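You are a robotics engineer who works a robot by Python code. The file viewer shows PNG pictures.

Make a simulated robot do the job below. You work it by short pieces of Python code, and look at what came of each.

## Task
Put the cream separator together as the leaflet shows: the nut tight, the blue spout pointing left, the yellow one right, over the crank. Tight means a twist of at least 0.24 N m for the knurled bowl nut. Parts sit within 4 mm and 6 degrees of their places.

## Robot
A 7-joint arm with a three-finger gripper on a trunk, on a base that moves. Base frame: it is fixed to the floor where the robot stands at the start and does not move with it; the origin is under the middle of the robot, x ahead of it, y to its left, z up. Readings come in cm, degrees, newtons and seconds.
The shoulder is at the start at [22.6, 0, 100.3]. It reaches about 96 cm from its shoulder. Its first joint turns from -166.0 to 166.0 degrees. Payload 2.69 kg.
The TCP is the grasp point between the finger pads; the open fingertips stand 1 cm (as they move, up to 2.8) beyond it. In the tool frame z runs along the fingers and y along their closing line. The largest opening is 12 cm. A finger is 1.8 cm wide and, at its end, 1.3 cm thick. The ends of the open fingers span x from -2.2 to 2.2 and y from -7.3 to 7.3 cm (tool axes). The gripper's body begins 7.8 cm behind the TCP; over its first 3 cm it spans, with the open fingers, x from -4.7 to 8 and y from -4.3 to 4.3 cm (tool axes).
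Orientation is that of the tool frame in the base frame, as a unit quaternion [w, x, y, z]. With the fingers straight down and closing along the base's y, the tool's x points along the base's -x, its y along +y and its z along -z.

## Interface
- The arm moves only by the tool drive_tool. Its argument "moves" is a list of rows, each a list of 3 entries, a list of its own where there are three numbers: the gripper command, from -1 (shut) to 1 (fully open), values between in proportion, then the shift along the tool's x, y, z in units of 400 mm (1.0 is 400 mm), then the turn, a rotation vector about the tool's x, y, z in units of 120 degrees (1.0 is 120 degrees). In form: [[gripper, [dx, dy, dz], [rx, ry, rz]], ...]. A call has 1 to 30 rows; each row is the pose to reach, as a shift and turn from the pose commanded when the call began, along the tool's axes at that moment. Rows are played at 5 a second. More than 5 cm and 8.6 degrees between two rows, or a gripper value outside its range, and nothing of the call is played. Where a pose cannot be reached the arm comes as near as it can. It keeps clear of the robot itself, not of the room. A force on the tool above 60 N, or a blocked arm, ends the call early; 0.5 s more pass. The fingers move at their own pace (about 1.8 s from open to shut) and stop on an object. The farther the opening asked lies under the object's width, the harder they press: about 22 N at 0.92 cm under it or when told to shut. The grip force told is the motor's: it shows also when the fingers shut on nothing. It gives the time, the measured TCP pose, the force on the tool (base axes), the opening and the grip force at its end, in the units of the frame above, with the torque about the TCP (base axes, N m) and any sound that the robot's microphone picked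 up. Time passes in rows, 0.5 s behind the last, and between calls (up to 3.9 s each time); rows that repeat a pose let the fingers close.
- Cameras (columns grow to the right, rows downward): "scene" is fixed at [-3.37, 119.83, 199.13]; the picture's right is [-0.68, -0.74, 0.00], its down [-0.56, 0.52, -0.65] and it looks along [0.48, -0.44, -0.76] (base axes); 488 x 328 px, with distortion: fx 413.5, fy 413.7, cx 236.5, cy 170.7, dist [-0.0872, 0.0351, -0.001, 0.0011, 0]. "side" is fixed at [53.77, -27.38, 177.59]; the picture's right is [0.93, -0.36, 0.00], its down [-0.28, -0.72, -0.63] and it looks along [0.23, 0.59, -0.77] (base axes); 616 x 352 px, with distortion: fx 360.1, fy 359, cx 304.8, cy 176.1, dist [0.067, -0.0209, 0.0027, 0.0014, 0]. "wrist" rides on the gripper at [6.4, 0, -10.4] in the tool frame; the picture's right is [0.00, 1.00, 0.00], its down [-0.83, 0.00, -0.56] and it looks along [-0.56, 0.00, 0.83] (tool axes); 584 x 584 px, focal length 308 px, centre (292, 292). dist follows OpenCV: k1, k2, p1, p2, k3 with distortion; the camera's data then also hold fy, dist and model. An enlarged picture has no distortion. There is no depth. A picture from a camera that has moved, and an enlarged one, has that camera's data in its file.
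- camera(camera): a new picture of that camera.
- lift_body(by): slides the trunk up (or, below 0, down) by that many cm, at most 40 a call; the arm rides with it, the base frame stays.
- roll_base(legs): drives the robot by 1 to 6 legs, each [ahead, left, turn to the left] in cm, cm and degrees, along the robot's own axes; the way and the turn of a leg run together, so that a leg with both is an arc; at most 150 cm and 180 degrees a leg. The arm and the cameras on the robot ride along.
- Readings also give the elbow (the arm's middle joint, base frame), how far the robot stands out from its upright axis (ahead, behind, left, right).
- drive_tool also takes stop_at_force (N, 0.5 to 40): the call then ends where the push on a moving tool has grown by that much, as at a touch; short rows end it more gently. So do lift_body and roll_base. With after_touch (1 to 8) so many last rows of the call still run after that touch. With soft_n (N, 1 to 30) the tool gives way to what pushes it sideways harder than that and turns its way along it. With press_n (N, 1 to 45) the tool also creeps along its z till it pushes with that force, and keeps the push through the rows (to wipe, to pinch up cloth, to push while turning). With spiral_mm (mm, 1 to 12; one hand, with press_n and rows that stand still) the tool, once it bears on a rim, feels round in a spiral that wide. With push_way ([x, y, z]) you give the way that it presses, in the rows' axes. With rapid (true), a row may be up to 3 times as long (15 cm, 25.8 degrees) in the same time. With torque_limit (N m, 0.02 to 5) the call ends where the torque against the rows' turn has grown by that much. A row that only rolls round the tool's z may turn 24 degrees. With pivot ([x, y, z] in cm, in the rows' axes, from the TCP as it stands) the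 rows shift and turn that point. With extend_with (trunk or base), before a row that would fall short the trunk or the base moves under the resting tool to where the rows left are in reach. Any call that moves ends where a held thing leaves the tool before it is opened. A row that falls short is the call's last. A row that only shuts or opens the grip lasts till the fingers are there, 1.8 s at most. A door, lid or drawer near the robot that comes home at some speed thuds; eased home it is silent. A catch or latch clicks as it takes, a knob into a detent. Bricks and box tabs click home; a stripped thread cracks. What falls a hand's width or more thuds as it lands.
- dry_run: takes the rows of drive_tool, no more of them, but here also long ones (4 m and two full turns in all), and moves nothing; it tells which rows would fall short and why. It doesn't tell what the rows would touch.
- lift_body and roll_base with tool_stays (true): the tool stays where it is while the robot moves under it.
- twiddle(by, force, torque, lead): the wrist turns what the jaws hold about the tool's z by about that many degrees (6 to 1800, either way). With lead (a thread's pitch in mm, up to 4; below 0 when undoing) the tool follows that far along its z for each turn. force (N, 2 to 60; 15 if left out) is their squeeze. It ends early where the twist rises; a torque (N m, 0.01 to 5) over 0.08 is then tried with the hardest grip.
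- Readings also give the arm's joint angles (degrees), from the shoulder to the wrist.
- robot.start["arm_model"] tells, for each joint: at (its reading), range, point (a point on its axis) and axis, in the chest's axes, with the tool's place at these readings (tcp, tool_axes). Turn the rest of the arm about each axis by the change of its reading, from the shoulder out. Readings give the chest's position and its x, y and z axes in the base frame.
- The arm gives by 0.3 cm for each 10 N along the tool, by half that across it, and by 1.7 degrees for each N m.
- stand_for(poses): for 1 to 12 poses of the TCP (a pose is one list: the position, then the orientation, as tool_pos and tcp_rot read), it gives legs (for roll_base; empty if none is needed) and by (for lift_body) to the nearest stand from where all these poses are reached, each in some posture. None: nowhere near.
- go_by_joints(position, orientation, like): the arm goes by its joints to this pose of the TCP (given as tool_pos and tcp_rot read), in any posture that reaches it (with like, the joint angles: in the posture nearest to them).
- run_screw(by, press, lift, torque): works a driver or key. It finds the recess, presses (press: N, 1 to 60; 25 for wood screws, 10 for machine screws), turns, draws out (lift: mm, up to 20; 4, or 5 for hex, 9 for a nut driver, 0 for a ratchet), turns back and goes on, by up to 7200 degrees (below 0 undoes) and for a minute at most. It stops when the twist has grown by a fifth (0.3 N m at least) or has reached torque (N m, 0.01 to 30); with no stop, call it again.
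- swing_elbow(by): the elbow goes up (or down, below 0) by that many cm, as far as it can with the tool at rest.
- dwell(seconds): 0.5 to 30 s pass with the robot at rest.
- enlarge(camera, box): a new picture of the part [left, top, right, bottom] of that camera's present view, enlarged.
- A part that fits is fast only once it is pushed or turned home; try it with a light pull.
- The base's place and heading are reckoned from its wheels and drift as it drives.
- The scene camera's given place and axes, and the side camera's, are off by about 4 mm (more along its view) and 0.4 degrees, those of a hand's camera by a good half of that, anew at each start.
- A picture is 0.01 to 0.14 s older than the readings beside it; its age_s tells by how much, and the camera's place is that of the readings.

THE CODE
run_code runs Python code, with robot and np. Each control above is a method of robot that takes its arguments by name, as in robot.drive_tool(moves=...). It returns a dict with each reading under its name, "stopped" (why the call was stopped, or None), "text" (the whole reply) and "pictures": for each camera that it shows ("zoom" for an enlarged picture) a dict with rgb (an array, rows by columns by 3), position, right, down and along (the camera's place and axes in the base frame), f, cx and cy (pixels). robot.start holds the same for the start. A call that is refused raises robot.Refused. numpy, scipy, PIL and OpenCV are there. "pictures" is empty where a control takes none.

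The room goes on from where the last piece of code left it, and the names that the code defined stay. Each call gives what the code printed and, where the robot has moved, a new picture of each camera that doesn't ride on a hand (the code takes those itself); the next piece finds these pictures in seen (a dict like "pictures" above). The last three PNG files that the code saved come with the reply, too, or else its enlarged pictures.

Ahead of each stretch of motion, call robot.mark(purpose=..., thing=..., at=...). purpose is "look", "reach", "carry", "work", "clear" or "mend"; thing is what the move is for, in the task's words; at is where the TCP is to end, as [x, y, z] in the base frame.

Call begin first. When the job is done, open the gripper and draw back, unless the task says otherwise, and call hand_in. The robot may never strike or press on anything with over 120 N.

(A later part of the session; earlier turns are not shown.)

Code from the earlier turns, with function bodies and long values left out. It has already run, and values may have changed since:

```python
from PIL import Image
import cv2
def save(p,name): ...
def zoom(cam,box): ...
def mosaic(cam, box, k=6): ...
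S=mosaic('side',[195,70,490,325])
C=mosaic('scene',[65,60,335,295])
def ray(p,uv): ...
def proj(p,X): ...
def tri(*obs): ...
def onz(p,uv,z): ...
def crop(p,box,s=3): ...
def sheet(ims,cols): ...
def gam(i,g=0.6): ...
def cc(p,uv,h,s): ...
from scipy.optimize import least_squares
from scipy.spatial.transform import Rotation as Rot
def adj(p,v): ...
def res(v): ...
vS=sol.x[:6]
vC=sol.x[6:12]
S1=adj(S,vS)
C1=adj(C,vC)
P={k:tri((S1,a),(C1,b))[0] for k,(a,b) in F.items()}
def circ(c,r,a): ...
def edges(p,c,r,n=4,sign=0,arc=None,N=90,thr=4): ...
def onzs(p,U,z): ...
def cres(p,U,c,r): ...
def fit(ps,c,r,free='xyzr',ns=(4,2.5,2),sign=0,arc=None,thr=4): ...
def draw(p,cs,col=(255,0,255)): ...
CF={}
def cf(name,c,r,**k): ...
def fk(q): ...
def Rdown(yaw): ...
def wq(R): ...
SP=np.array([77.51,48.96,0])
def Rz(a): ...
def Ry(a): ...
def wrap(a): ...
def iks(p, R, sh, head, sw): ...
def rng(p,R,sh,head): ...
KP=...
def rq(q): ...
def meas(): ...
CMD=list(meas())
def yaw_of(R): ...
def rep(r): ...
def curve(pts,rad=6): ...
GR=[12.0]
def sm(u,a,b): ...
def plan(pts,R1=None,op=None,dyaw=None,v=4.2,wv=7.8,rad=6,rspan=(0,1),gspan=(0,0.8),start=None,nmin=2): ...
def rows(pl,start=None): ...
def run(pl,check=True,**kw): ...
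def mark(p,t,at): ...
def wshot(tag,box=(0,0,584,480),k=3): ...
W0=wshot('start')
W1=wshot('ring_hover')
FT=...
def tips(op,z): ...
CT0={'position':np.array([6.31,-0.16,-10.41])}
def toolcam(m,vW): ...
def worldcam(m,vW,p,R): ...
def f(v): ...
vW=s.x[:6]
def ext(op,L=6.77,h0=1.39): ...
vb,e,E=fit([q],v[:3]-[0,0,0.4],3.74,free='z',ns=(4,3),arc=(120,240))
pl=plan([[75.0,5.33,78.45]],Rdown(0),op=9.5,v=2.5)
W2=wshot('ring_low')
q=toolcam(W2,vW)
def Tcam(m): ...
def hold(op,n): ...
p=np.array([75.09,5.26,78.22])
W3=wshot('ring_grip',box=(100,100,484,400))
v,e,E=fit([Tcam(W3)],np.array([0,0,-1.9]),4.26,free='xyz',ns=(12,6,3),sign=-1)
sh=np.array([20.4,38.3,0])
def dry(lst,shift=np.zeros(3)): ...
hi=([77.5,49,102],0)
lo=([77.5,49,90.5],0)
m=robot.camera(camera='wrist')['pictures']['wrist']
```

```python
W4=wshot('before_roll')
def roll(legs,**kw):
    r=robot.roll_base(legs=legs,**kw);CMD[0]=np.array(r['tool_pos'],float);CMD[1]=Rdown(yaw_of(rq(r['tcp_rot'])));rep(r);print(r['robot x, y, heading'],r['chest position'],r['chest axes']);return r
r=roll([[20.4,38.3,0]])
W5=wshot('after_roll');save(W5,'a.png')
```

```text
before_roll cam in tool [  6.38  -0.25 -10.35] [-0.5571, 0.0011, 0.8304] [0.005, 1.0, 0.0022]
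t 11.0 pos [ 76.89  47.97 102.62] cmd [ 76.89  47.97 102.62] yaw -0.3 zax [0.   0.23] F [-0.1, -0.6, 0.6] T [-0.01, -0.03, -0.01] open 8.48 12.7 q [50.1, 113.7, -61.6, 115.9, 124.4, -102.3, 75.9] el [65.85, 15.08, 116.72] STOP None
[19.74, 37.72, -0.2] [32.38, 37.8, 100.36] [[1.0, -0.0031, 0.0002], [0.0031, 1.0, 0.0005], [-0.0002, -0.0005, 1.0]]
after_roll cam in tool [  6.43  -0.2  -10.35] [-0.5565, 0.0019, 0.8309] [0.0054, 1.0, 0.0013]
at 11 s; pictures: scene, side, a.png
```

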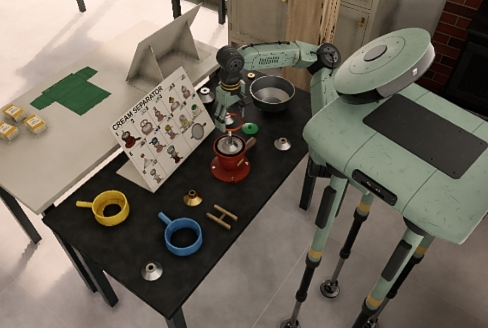

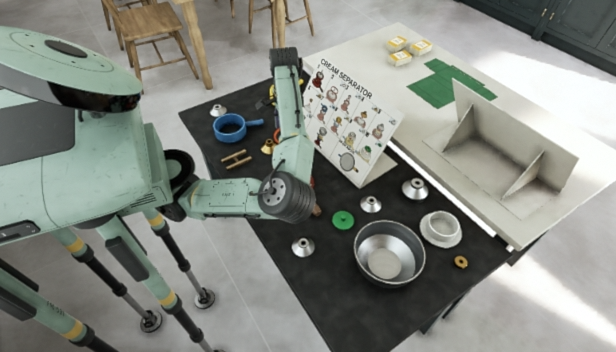

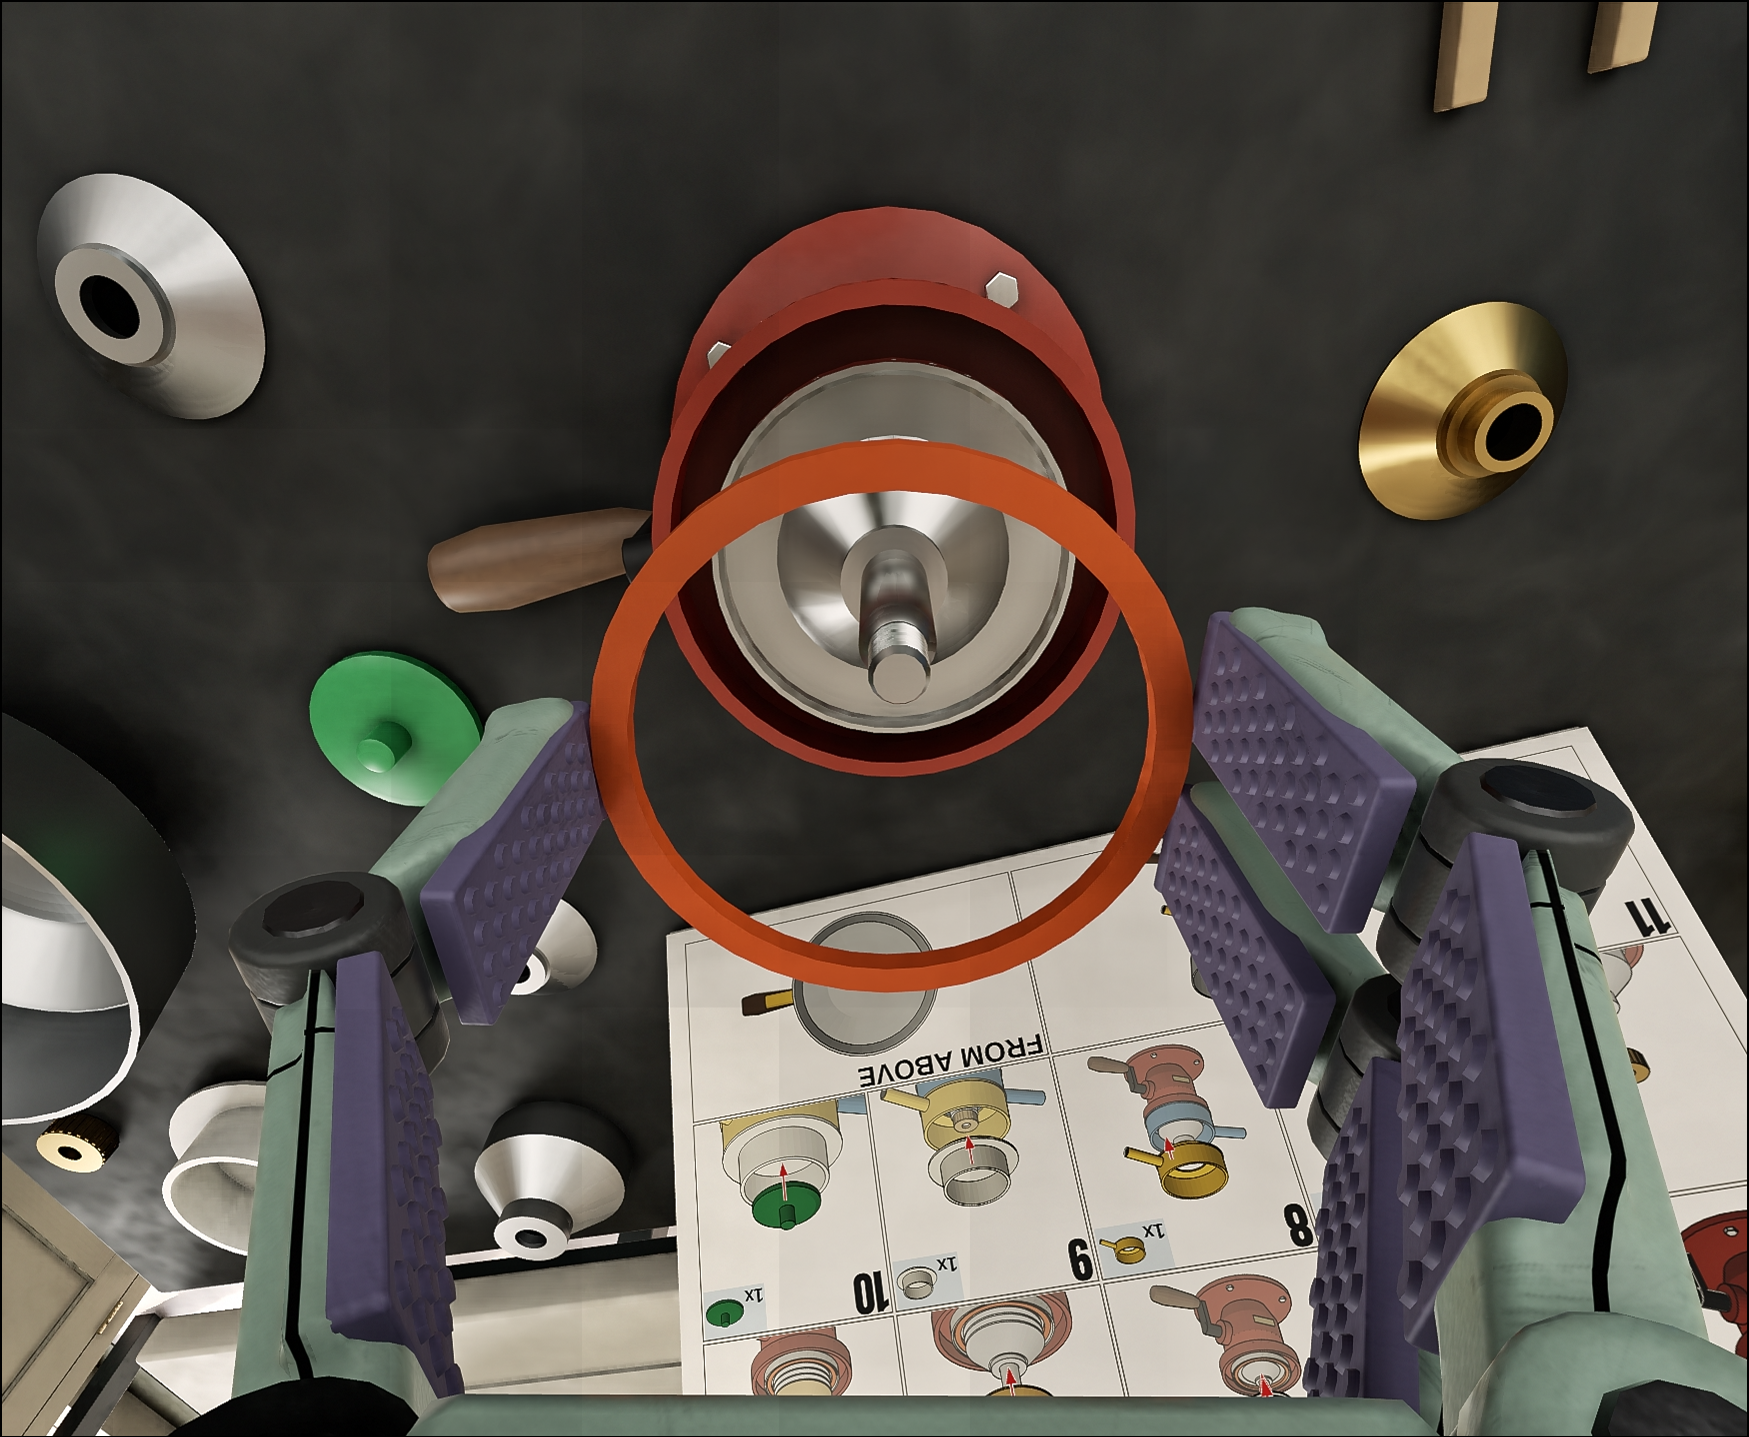

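```python
SG={'hole':1,'in':1,'top':-1,'out':-1,'rim':-1,'sh':-1,'fl':-1}
M={k:v[0].copy() for k,v in CF.items()}
def posed(p,R,d):return p+d[:3],Rot.from_rotvec(np.radians(d[3:6]))*R
def wedges(m,p,R,names,n):
    q=worldcam(m,vW,p,R);out={}
    for k in names:
        v=M[k]
        if (v[:3]-q['position'])@q['along']<v[3]+3:continue
        E=edges(q,v[:3],v[3],n,SG[k.split('_')[1]],thr=5)
        if len(E)>12:out[k]=E
    return out
def pxs(q,v):return q['f']/((v[:3]-q['position'])@q['along'])
def locate(m,names,p,R,ns=(12,6,3,2),verbose=True,srot=0.15):
    d=np.zeros(6)
    for n in ns:
        Es=wedges(m,*posed(p,R,d),names,n)
        def f(d):
            q=worldcam(m,vW,*posed(p,R,d));return np.concatenate([cres(q,E,M[k][:3],M[k][3])*pxs(q,M[k]) for k,E in Es.items()]+[np.tile(d[3:6]/srot*0.3,10)])
        s=least_squares(f,d,loss='cauchy',f_scale=max(0.7,n/4));d=s.x
    q=worldcam(m,vW,*posed(p,R,d));keep={}
    for k,E in Es.items():
        e=cres(q,E,M[k][:3],M[k][3])*pxs(q,M[k]);ok=np.abs(e-np.median(e))<1.5
        if ok.sum()>20:keep[k]=E[ok]
    m['E']=keep;m['loc']=posed(p,R,d)
    if verbose:print(m['tag'],'loc',p+d[:3],'drot',d[3:],'med',np.median(np.abs(s.fun)).round(2),{k:len(E) for k,E in keep.items()})
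    return m['loc']
def pnp(m,pts,p,R):
    s=least_squares(lambda d:np.r_[np.concatenate([proj(worldcam(m,vW,*posed(p,R,d)),X)-np.array(uv) for X,uv in pts]),d[3:]/0.3],np.zeros(6));return posed(p,R,s.x)
p5,R5=pnp(W5,[(P['spindle'],(900,678)),(M['discC_hole'][:3],(109,306)),(M['brass_hole'][:3],(1514,431)),(M['hood_hole'][:3],(531,1238)),(M['nut_hole'][:3],(69,1152))],*W5['cmd']);print(p5,yaw_of(R5))
def nm(*g):return [k for k in M if k.split('_')[0] in g and k.split('_')[1] not in('rim','sh','fl')]
locate(W5,nm('discC','brass','hood','nut','float','tank','bowl','red','cov'),p5,R5,ns=(6,4,3))
locate(W4,nm('discB','tank','float'),W4['tcp']+[-0.2,0.2,0],W4['R'])
locate(W0,nm('ring','tank'),W0['tcp']+[-0.2,0.2,0],W0['R'])
for m in(W1,W2):locate(m,nm('ring'),m['tcp']+[-0.2,0.2,0],m['R'])
```

```text
[ 76.99  48.72 102.67] 0.0748693425924551
after_roll loc [ 76.98  48.71 102.7 ] drot [0.03 0.05 0.01] med 0.3 {'discC_hole': 90, 'discC_top': 83, 'brass_hole': 90, 'brass_top': 89, 'hood_hole': 90, 'hood_top': 81, 'nut_hole': 90, 'nut_top': 79, 'float_top': 70, 'cov_out': 48, 'cov_in': 47, 'tank_out': 30, 'tank_in': 30, 'bowl_out': 80, 'red_in': 82, 'red_out': 62}
before_roll loc [ 56.72  10.52 102.65] drot [-0.15 -0.29 -0.04] med 0.06 {'discB_hole': 90, 'discB_top': 90, 'float_top': 64, 'tank_out': 77, 'tank_in': 81}
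start loc [ 53.41  -5.39 100.15] drot [-0.12 -0.3  -0.11] med 0.23 {'ring_out': 90, 'ring_in': 90, 'tank_out': 57, 'tank_in': 47}
ring_hover loc [74.54  5.77 84.03] drot [-0.06 -0.12  0.  ] med 0.34 {'ring_out': 90, 'ring_in': 89}
ring_low loc [74.69  5.65 78.46] drot [-0.05 -0.2   0.  ] med 0.57 {'ring_out': 90, 'ring_in': 90}
at 11 s; pictures: none, as the robot has not moved
```

```python
def BA(wps,nstand):
    global vS,vC,vW,S1,C1
    names=[k for k in CF];groups=sorted({k.split('_')[0].replace('red','bowl') for k in names})
    gi={k:groups.index(k.split('_')[0].replace('red','bowl')) for k in names}
    g0=np.array([M[[k for k in names if gi[k]==i][0]][:2] for i in range(len(groups))])
    x0=np.r_[vS,vC,vW,1.61,g0.ravel(),np.array([M[k][2:] for k in names]).ravel(),np.zeros(3*nstand),np.concatenate([np.r_[m['loc'][0]-m['tcp'],np.degrees((m['loc'][1]*m['R'].inv()).as_rotvec())] for m in wps]),0.2]
    def un(x):
        i=19;g=x[i:i+2*len(groups)].reshape(-1,2);i+=2*len(groups);zr=x[i:i+2*len(names)].reshape(-1,2);i+=2*len(names)
        st=x[i:i+3*nstand].reshape(-1,3);i+=3*nstand;d=x[i:-1].reshape(-1,6)
        return {k:np.r_[g[gi[k]],zr[j]] for j,k in enumerate(names)},st,d
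    def f(x):
        Mm,st,d=un(x);b=x[-1]
        r=[]
        for v,c,sg in((x[:6],S,1),(x[6:12],C,1),(x[12:18],CT0,0.6)):
            r+=[np.array([v[:3]@c['right']/0.3,v[:3]@c['down']/0.3,v[:3]@c['along']/0.8])/sg,v[3:]/0.3/sg]
        r+=[(proj(toolcam(W0,x[12:18]),tips(12.05,0.97))-FT[0][1]).ravel()/2,(proj(toolcam(W1,x[12:18]),tips(10.46,x[18]))-FT[1][1]).ravel()/2]
        cs=[adj(S,x[:6]),adj(C,x[6:12])]
        def er(q,E,k):
            e=cres(q,E,Mm[k][:3],Mm[k][3])*pxs(q,Mm[k])+b*SG[k.split('_')[1]];return np.sign(e)*np.sqrt(np.log1p(e*e))*0.6
        for k in names:
            for q,E in zip(cs,CF[k][1]):r.append(er(q,E,k))
        for m,dd in zip(wps,d):
            q=worldcam(m,x[12:18],*posed(m['tcp'],m['R'],dd))
            for k,E in m['E'].items():
                if k in Mm:r.append(er(q,E,k))
            s=m['stand'];e=dd.copy()
            if s>0:
                t=st[s-1];e[:3]-=np.r_[t[:2],0]+(Rz(t[2])-np.eye(3))@(m['tcp']-SP);e[5]-=t[2]
            r+=[e[:3]/0.08,e[3:]/0.12]
        for t in('_hole','_rim'):
            zs=np.array([Mm[k+t][2] for k in('discA','discB','discC')]);r.append((zs-zs.mean())/0.01)
        r.append([(Mm['ring_out'][3]-4.255)/0.015])
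        return np.concatenate(r)
    s=least_squares(f,x0,x_scale='jac',max_nfev=25);x=s.x;Mm,st,d=un(x);M.update(Mm);vS,vC,vW=x[:6],x[6:12],x[12:18];S1=adj(S,vS);C1=adj(C,vC)
    print('cost',s.cost,len(s.fun),'vS',vS,'vC',vC,'vW',vW,x[18],'b',x[-1],'st',st)
    for m,dd in zip(wps,d):m['loc']=posed(m['tcp'],m['R'],dd);print(m['tag'],dd)
    return st
for m in(W0,W1,W2,W4):m['stand']=0
W5['stand']=1
st=BA([W0,W1,W2,W4,W5],1)
for k in M:print(k,M[k])
```

```text
cost 91.4523724405789 7843 vS [ 0.05 -0.01 -0.18  0.17  0.14  0.11] vC [ 0.06  0.06 -0.34 -0.22 -0.36  0.03] vW [-0.13 -0.04  0.56  0.17 -0.24  0.08] 1.610457431424366 b 0.20459314564618342 st [[0.31 0.61 0.49]]
start [-0.03  0.05 -0.    0.05 -0.01  0.01]
ring_hover [ 0.07 -0.01  0.03 -0.01 -0.04  0.  ]
ring_low [ 0.02 -0.02  0.02  0.   -0.07 -0.  ]
before_roll [-0.06 -0.03 -0.02 -0.04 -0.    0.01]
after_roll [ 0.32  0.6  -0.   -0.09 -0.04  0.49]
discA_hole [61.86 97.82 78.25  0.86]
discA_top [61.86 97.82 78.26  1.55]
discA_rim [61.86 97.82 76.09  3.49]
discB_hole [99.9  30.97 78.25  0.85]
discB_top [99.9  30.97 78.25  1.55]
discB_rim [99.9  30.97 76.09  3.49]
discC_hole [72.7  24.13 78.25  0.86]
discC_top [72.7  24.13 78.25  1.55]
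discC_rim [72.7  24.13 76.09  3.49]
brass_hole [75.95 69.21 79.35  0.86]
brass_top [75.95 69.21 79.36  1.2 ]
brass_rim [75.95 69.21 76.07  3.49]
hood_hole [115.85  29.74  81.96   0.85]
hood_top [115.85  29.74  81.96   1.96]
hood_sh [115.85  29.74  78.36   4.25]
nut_hole [114.29   2.19  77.55   0.62]
nut_top [114.29   2.19  77.55   1.71]
ring_out [75.07  5.35 76.34  4.25]
ring_in [75.07  5.35 76.34  3.74]
float_top [88.19 28.11 76.75  3.49]
blue_out [63.78 82.81 80.65  6.14]
blue_in [63.78 82.81 80.65  5.69]
yel_out [90.8  94.89 81.08  6.15]
yel_in [90.8  94.89 81.08  5.69]
cov_out [115.54  13.83  80.46   4.59]
cov_in [115.54  13.83  80.46   4.19]
cov_fl [115.54  13.83  76.95   6.3 ]
tank_out [93.22  9.83 85.15  9.78]
tank_in [93.22  9.83 85.15  9.48]
bowl_out [77.76 48.81 88.63  4.6 ]
red_in [77.76 48.81 88.33  5.69]
red_out [77.76 48.81 88.33  6.14]
at 11 s; pictures: none, as the robot has not moved
```

```python
OFF=st[0].copy()
def od(X):X=np.asarray(X,float);return SP+Rz(-OFF[2])@(X-SP-np.r_[OFF[:2],0])
def Rod(y):return Rdown(y-OFF[2])
def mp(p,R):return SP+Rz(OFF[2])@(p-SP)+np.r_[OFF[:2],0],Rot.from_euler('z',OFF[2],degrees=True)*R
AXS=M['bowl_out'][:2].copy()
q5=worldcam(W5,vW,*W5['loc'])
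def ax(z):return np.r_[AXS,z]
res_=[]
for n_,z,r_,sg in[('tip',95.85,0.5,0),('collar',90.4,1.25,0),('conebase',88.3,2.95,0),('lip_in',88.63,4.48,1),('floor_out',88.3,4.3,-1)]:
    v,e,E=fit([q5,S1,C1],ax(z),r_,free='zr',ns=(4,3,2),sign=sg);print(n_,v,e,[len(x) for x in E]);res_.append(v)
z=zoom('wrist',[230,110,370,250]);qz=worldcam(z,vW,*W5['loc']);qz=crop(qz,(0,0,584,584),2)
Image.fromarray(draw(qz,res_)).save('a.png')
z=zoom('wrist',[0,50,98,148]);qd=worldcam(z,vW,*W5['loc']);qd=crop(qd,(0,0,584,584),2);save(qd,'b.png')
v,e,E=fit([Tcam(W5)],np.array([0,0,-2.0]),4.25,free='xyz',ns=(6,3),sign=0);print(v,e)
v,e,E=fit([Tcam(W3)],np.array([0,0,-2.0]),4.25,free='xyz',ns=(6,3),sign=-1);print(v,e)
```

```text
tip [77.76 48.81 95.93  0.5 ] 0.008031814468831944 [85, 84, 82]
collar [77.76 48.81 89.91  1.3 ] 0.008112980790395907 [56, 62, 63]
conebase [77.76 48.81 88.12  3.  ] 0.006652360541403279 [63, 78, 79]
lip_in [77.76 48.81 88.62  4.44] 0.008962624267328856 [78, 61, 81]
floor_out [77.76 48.81 88.19  4.29] 0.0224360476752814 [72, 67, 68]
[-0.05 -0.   -1.94  4.25] 0.005678714740422475
[-0.03  0.   -1.95  4.25] 0.005576267276274471
at 11 s; pictures: a.png, b.png
```

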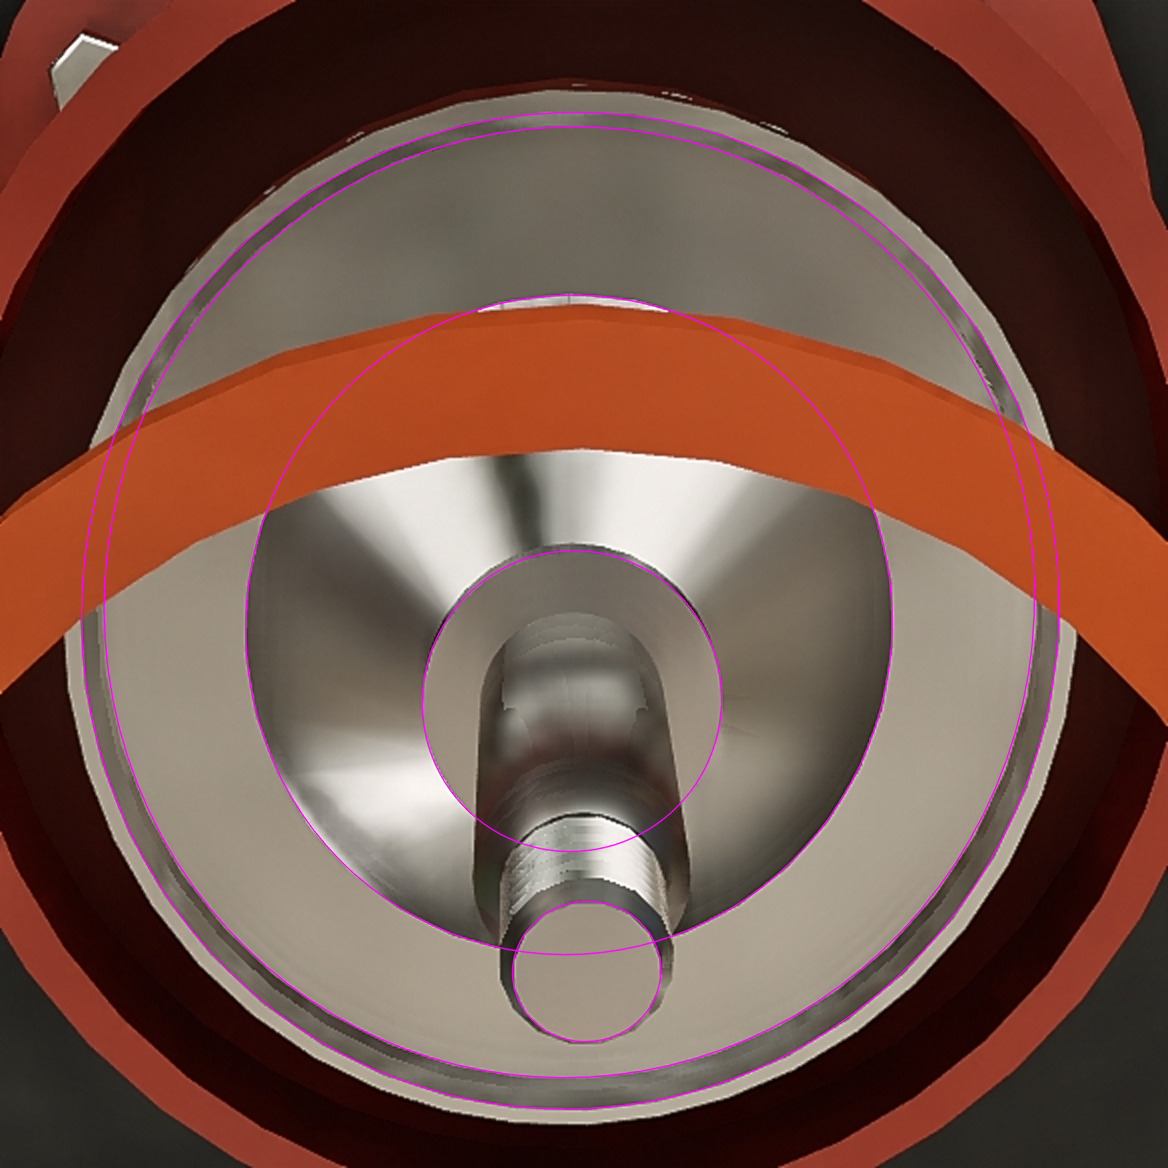

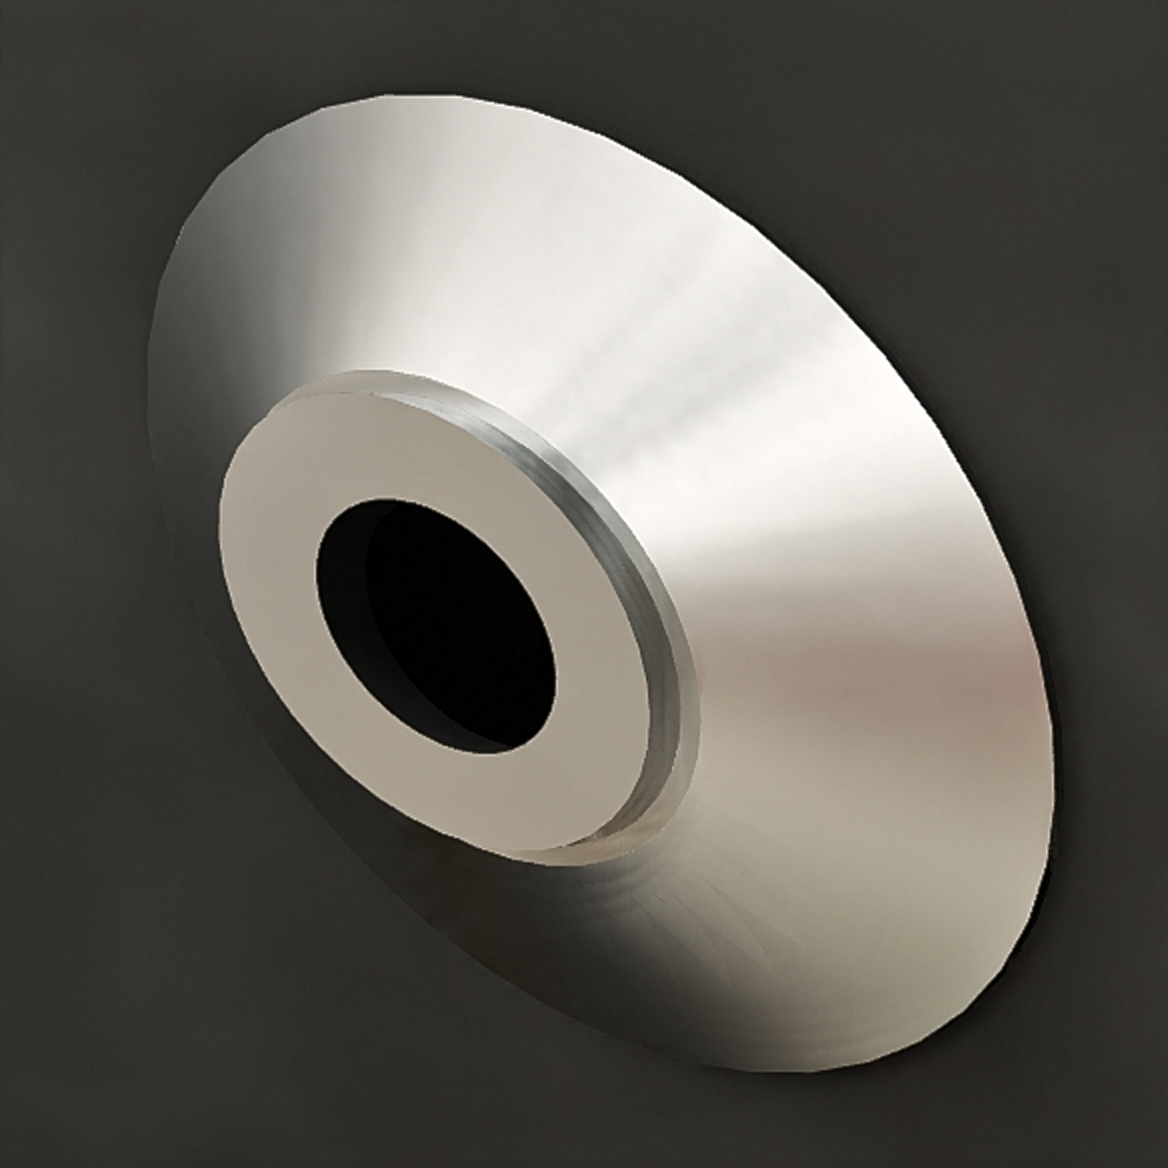

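```python
M['lip_in']=np.r_[AXS,88.62,4.44]
def tilt(R):return np.round(R.as_matrix()[:2,2]*57.3,2)
def look(tag,names,ns=(12,6,3,2),box=(0,0,584,480),k=3):
    m=wshot(tag,box,k);p,R=locate(m,names,*mp(m['tcp'],m['R']),ns=ns);print('  loc-cmd',p-mp(*CMD)[0],'yaw',round(yaw_of(R),2),'tilt',tilt(R));return m
def small(m,name,s=0.5):Image.fromarray(cv2.resize(m['rgb'],None,fx=s,fy=s,interpolation=cv2.INTER_AREA)).save(name)
tgt=ax(92.4)+[0.05,0,0]
r=run(plan([od(tgt+[0,0,6]),od(tgt)],Rod(0),v=3))
W6=look('ring_over',nm('bowl','red','lip','float','brass','discC'));small(W6,'a.png')
```

```text
t 12.6 pos [77.44 48.38 92.41] cmd [77.5  48.21 92.4 ] yaw -0.2 zax [-0.11  0.23] F [0.4, 0.8, 0.1] T [0.01, -0.02, 0.01] open 8.48 12.3 q [49.8, 107.0, -72.5, 124.6, 113.9, -93.9, 78.4] el [67.04, 13.93, 111.95] STOP None
    joints allow a turn about the tool's z of : [100.0, -250.0]
ring_over cam in tool [  6.26  -0.25 -10.34] [-0.5578, 0.0003, 0.83] [0.0051, 1.0, 0.0031]
ring_over loc [77.82 48.99 92.36] drot [-0.11 -0.15 -0.08] med 0.27 {'brass_hole': 36, 'brass_top': 37, 'float_top': 69, 'bowl_out': 58, 'red_in': 52, 'red_out': 45, 'lip_in': 47}
  loc-cmd [ 0.01  0.17 -0.04] yaw 0.18 tilt [0.03 0.12]
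at 13 s; pictures: scene, side, a.png
```

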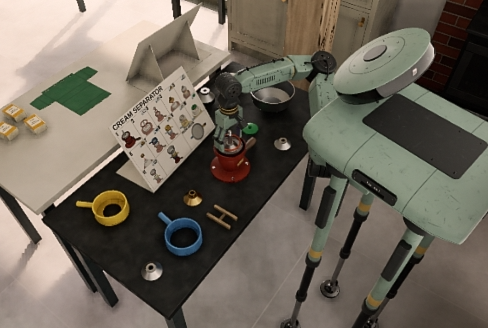

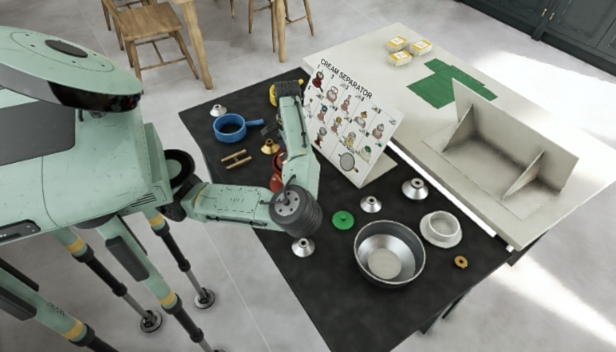

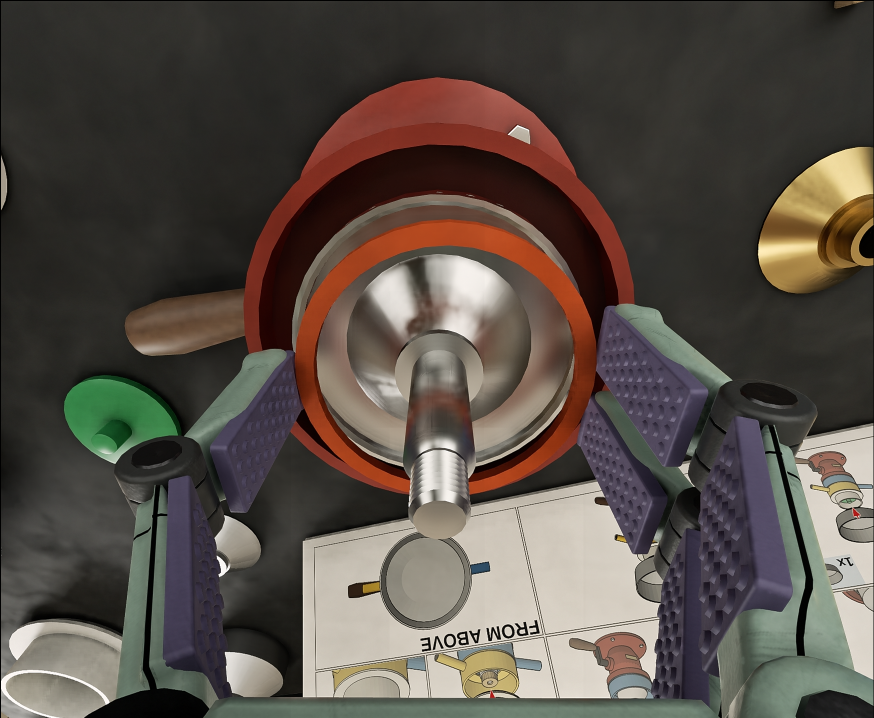

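```python
z=zoom('wrist',[243,270,341,368]);qz=crop(worldcam(z,vW,*W6['loc']),(0,0,584,584),2)
im=qz['rgb'].copy()
for zz in np.arange(93.6,96.01,0.2):
    u=proj(qz,ax(zz)+[-0.6,0,0]);cv2.line(im,(int(u[0]-8),int(u[1])),(int(u[0]+8),int(u[1])),(255,0,255),1);cv2.putText(im,'%.1f'%zz,(int(u[0]+12),int(u[1]+5)),0,0.55,(0,255,0),1)
Image.fromarray(im).save('a.png')
def sync(m):
    CMD[0]=od(m['loc'][0]);CMD[1]=Rot.from_euler('z',-OFF[2],degrees=True)*m['loc'][1]
sync(W6)
r=run(plan([od(ax(90.88)+[0.05,0,0])],Rod(0),v=1))
mark('clear','rubber ring',od(ax(101)))
r=run(hold(9.3,2))
W7=look('ring_set',nm('bowl','red','lip','float','brass'));small(W7,'b.png')
q=worldcam(W7,vW,*W7['loc']);print(fit([q],ax(88.54),3.74,free='xyz',ns=(6,3),sign=0)[:2],fit([q],ax(88.54),4.25,free='xyz',ns=(4,3),sign=0)[:2])
```

```text
t 13.8 pos [77.5  48.2  91.09] cmd [77.5  48.21 90.88] yaw -0.7 zax [0. 0.] F [-1.5, -0.7, 2.4] T [0.08, -0.01, 0.05] open 8.48 12.4 q [50.0, 106.1, -74.1, 125.5, 112.3, -93.1, 79.0] el [67.0, 14.07, 111.3] STOP None
    joints allow a turn about the tool's z of : [100.0, -250.0]
t 14.6 pos [77.58 48.04 90.88] cmd [77.5  48.21 90.88] yaw -0.7 zax [0. 0.] F [0.2, 0.4, -0.3] T [0.01, -0.01, 0.01] open 9.35 0.1 q [50.0, 106.0, -74.2, 125.7, 112.2, -93.0, 79.0] el [67.11, 13.64, 111.3] STOP None
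    mean force : [-0.08, 0.3, 1.27]
    joints allow a turn about the tool's z of : [100.0, -250.0]
ring_set cam in tool [  6.34   0.01 -10.59] [-0.5564, 0.0019, 0.8308] [0.0046, 1.0, 0.0008]
ring_set loc [77.86 48.77 90.9 ] drot [ 0.02 -0.02 -0.12] med 0.27 {'float_top': 52, 'bowl_out': 83, 'red_in': 67, 'red_out': 43, 'lip_in': 64}
  loc-cmd [ 0.05 -0.04  0.02] yaw -0.31 tilt [0.02 0.02]
(array([77.8 , 48.81, 88.53,  3.74]), 0.0039721817799873715) (array([77.78, 48.81, 88.56,  4.25]), 0.005794844058070403)
at 15 s; pictures: scene, side, a.png, b.png
```

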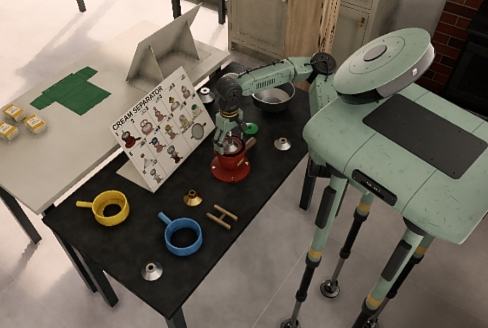

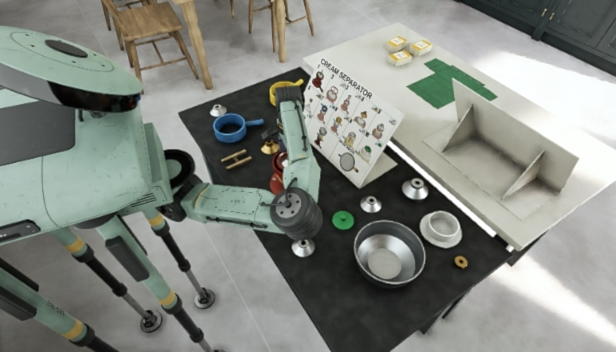

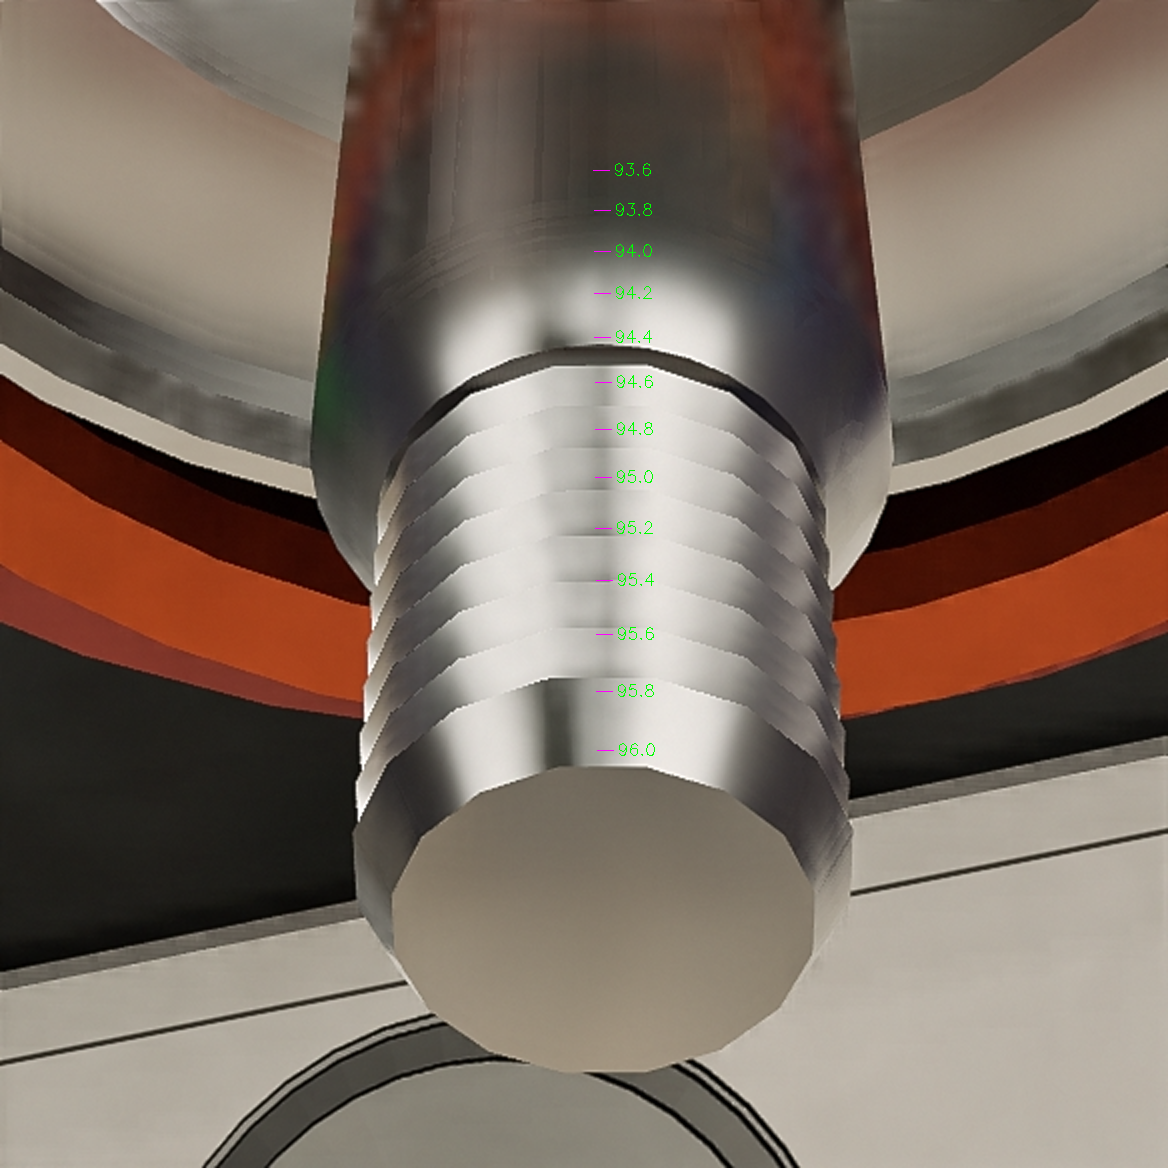

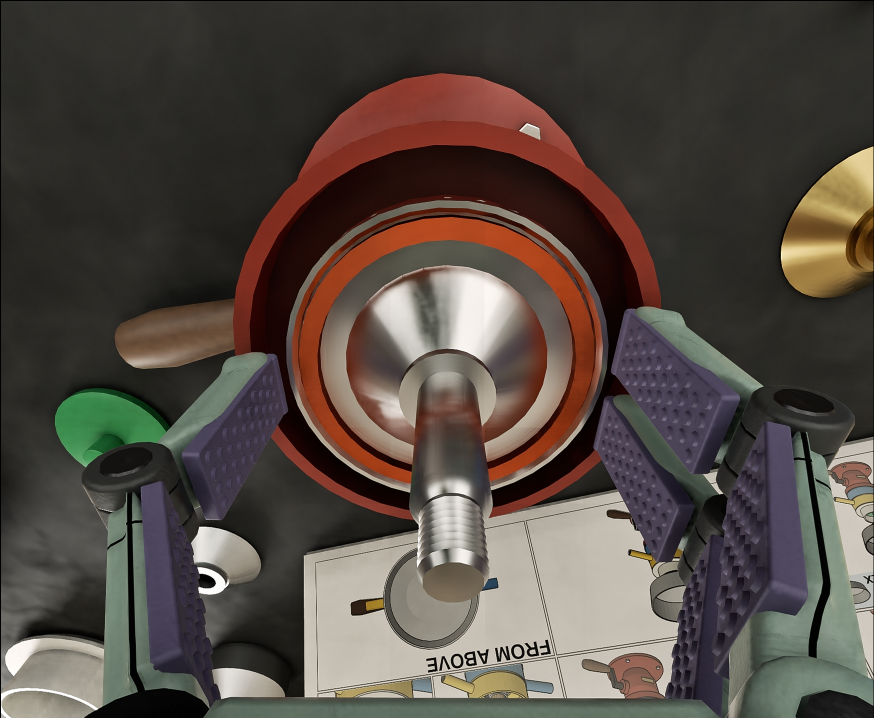

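```python
c=M['discC_top'][:3]
print(fit([qd],c,1.55,free='xy',ns=(8,4))[:2]);c2=fit([qd],c,1.55,free='xy',ns=(8,4))[0][:3]
print(fit([qd],c2-[0,0,0.3],1.55,free='z',ns=(8,4),arc=(-50,50),thr=1)[:2],fit([qd],c2-[0,0,0.3],1.7,free='zr',ns=(8,4),arc=(-100,100),thr=1)[:2],fit([qd],c2-[0,0,0.5],0.85,free='z',ns=(8,4),arc=(130,230),thr=0.5)[:2])
mark('reach','steel disc',od([c[0],c[1],80.95]))
r=run(plan([od(ax(104)),od([c[0],c[1],100]),od([c[0],c[1],83])],Rod(0),op=4.3,rad=[6,12],gspan=(0.2,0.8)))
W8=look('discC_hover',nm('discC','float','tank')+['discC_rim']);save(crop(W8,(500,400,1300,1100),1.5),'a.png')
```

```text
(array([72.7 , 24.14, 78.25,  1.55]), 0.0021529109618013687)
(array([72.7 , 24.14, 77.85,  1.55]), 0.002030334782337051) (array([72.7 , 24.14, 77.85,  1.7 ]), 0.0017822629522469269) (array([72.7 , 24.14, 77.72,  0.85]), 0.0022041598405348473)
t 18.0 pos [72.1  23.39 82.75] cmd [72.18 23.57 83.  ] yaw -0.7 zax [0.23 0.34] F [-0.3, 0.2, -0.1] T [0.0, 0.01, 0.03] open 4.3 0.0 q [94.5, 95.9, -81.2, 135.8, 100.6, -91.7, 42.3] el [42.85, 1.86, 104.66] STOP None
    joints allow a turn about the tool's z of : [130.0, -210.0]
discC_hover cam in tool [  6.26  -0.21 -10.61] [-0.5544, 0.0022, 0.8323] [0.0067, 1.0, 0.0019]
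discC_hover loc [72.68 23.99 82.88] drot [-0.05  0.12  0.04] med 0.24 {'discC_hole': 90, 'discC_top': 75, 'float_top': 78, 'discC_rim': 59}
  loc-cmd [-0.02 -0.14 -0.12] yaw -0.15 tilt [0.1 0.3]
at 18 s; pictures: scene, side, a.png
```

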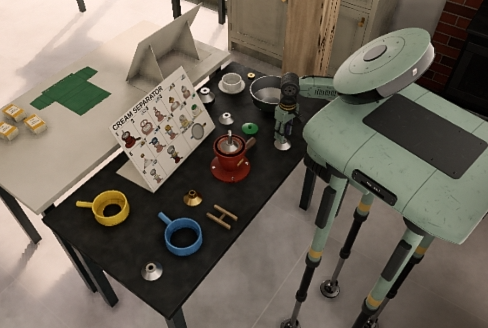

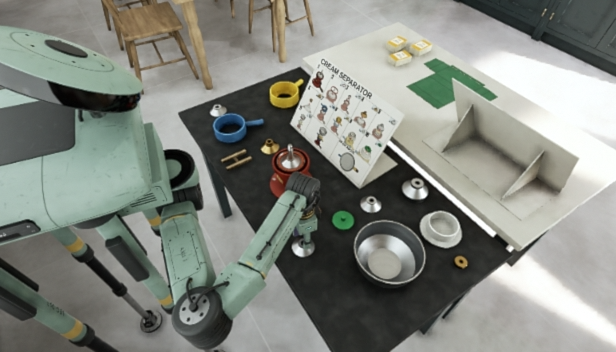

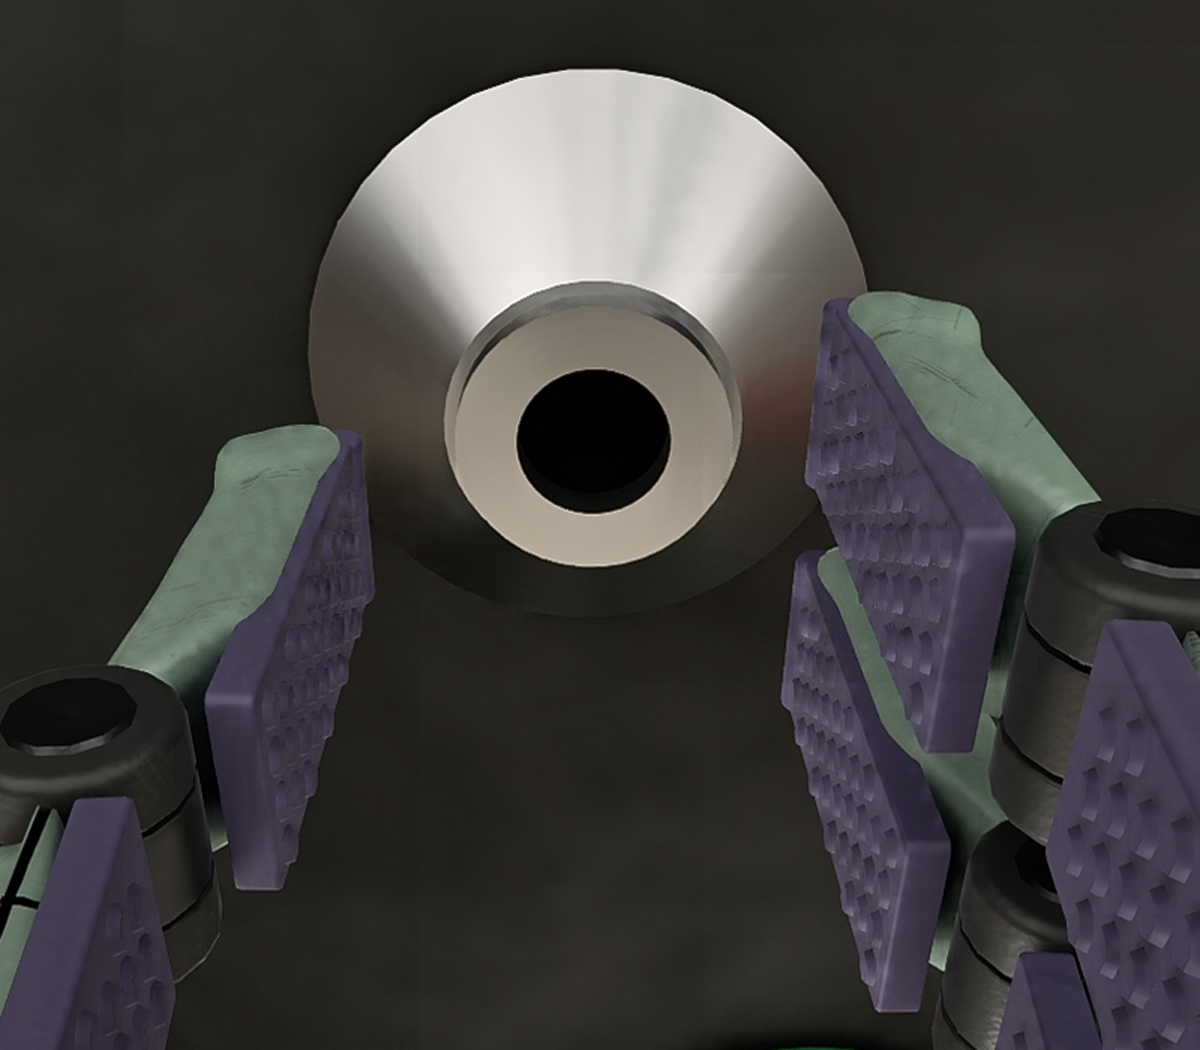

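```python
uv=np.array([(361,431),(375,597),(824,299),(805,482),(796,552),(781,701)])/1.5+[500,400]
s=least_squares(lambda v:(proj(toolcam(W8,vW),tips(v[0],v[1]))-uv).ravel(),[4.3,2.8]);print(s.x,s.fun,ext(4.3))
tipz=s.x[1]+0.03+0.15
sync(W8)
zg=77.85+0.06+tipz;print(zg)
pl=plan([od([c[0],c[1],zg])],Rod(0),v=1.2);pe=pl[-1][1]
r=run(pl+[(4.3,pe,Rod(0)),(2.4,pe,Rod(0)),(2.4,pe,Rod(0))])
def inhand(tag,z,circs,box=(195,146,389,340),c0=(0,0)):
    m=wshot(tag,box);out=[]
    for r_,sg,dz in circs:
        v,e,E=fit([Tcam(m)],np.array([c0[0],c0[1],z+dz]),r_,free='xyz',ns=(14,6,3),sign=sg);print('  inhand',v,round(e,4),len(E[0]));out.append(v)
    Image.fromarray(draw(Tcam(m),out)).save('a.png');return out
DC=[(0.855,1,0),(1.55,-1,0),(3.49,-1,-2.16)]
inhand('discC_grip',78.25-zg,DC)
```

```text
[4.33 2.74] [ 0.15  0.83  0.02 -1.17  0.18  0.36 -0.3  -0.57  0.46  1.01 -0.19 -0.26] 2.7572059578996093
80.82638879453269
t 20.1 pos [72.2  23.61 80.88] cmd [72.18 23.57 80.83] yaw -0.7 zax [ 0.11 -0.46] F [-0.4, -0.2, -0.1] T [-0.01, -0.08, 0.01] open 2.94 11.0 q [94.0, 94.8, -84.3, 136.6, 96.9, -90.7, 43.3] el [43.32, 2.06, 103.66] STOP None
    mean force : [-0.03, -0.23, 0.22]
    joints allow a turn about the tool's z of : [130.0, -210.0]
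discC_grip cam in tool [  6.24  -0.35 -10.4 ] [-0.5549, 0.0027, 0.8319] [0.0073, 0.9999, 0.0017]
  inhand [-0.08 -0.01 -2.57  0.85] 0.0005 90
  inhand [-0.04 -0.01 -2.64  1.55] 0.003 81
  inhand [-0.06  0.01 -4.78  3.49] 0.0038 48
at 20 s; pictures: scene, side, a.png
```

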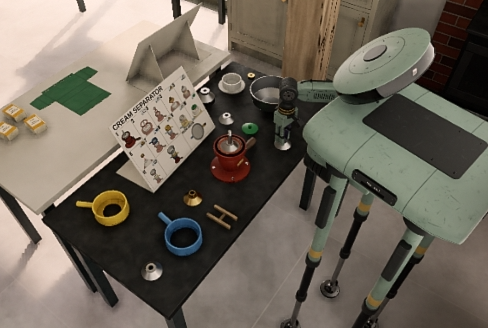

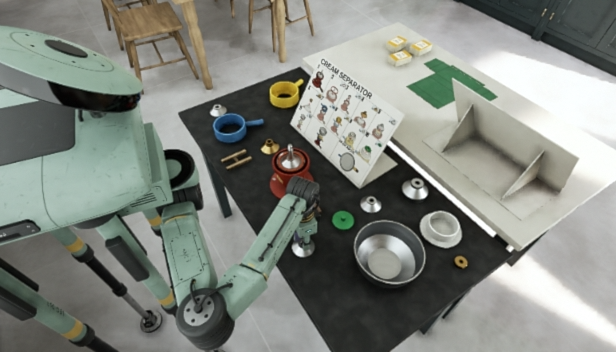

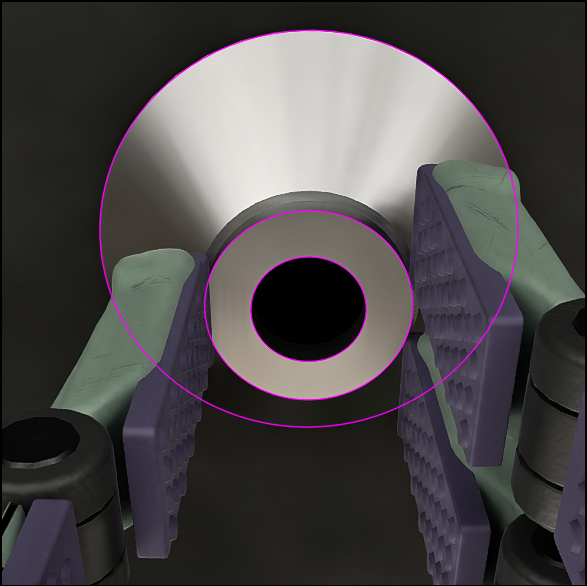

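```python
M['ring_in']=np.array([77.79,48.81,88.53,3.74])
mark('carry','steel disc',od(ax(93.1)))
r=run(plan([od([c[0],c[1],103]),od(ax(105.5)),od(ax(99.9)+[0.05,0,0])],Rod(0),rad=[12,4]))
W9=look('discC_over',nm('bowl','red','lip','float','brass','hood'));small(W9,'b.png')
ih=inhand('discC_ih',-2.6,DC)
```

```text
t 23.4 pos [77.49 48.31 99.89] cmd [77.5  48.21 99.9 ] yaw -0.7 zax [ 0.23 -0.46] F [-0.2, 0.5, 0.3] T [0.02, -0.01, 0.02] open 2.94 10.9 q [49.8, 113.3, -65.2, 117.8, 122.2, -99.4, 76.2] el [65.79, 14.93, 116.12] STOP None
    joints allow a turn about the tool's z of : [100.0, -250.0]
discC_over cam in tool [  6.31  -0.16 -10.43] [-0.5543, 0.0047, 0.8323] [0.0063, 0.9999, -0.0015]
discC_over loc [77.8  48.93 99.93] drot [ 0.01  0.08 -0.04] med 0.21 {'brass_hole': 90, 'brass_top': 90, 'float_top': 90, 'bowl_out': 58, 'red_in': 59, 'red_out': 33, 'lip_in': 59}
  loc-cmd [-0.01  0.12  0.03] yaw -0.24 tilt [ 0.15 -0.44]
discC_ih cam in tool [  6.31  -0.16 -10.43] [-0.5543, 0.0047, 0.8323] [0.0063, 0.9999, -0.0015]
  inhand [-0.08 -0.01 -2.56  0.85] 0.0028 71
  inhand [-0.05 -0.01 -2.62  1.55] 0.0029 42
  inhand [-0.05  0.01 -4.78  3.49] 0.0047 61
at 23 s; pictures: scene, side, b.png, a.png
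```

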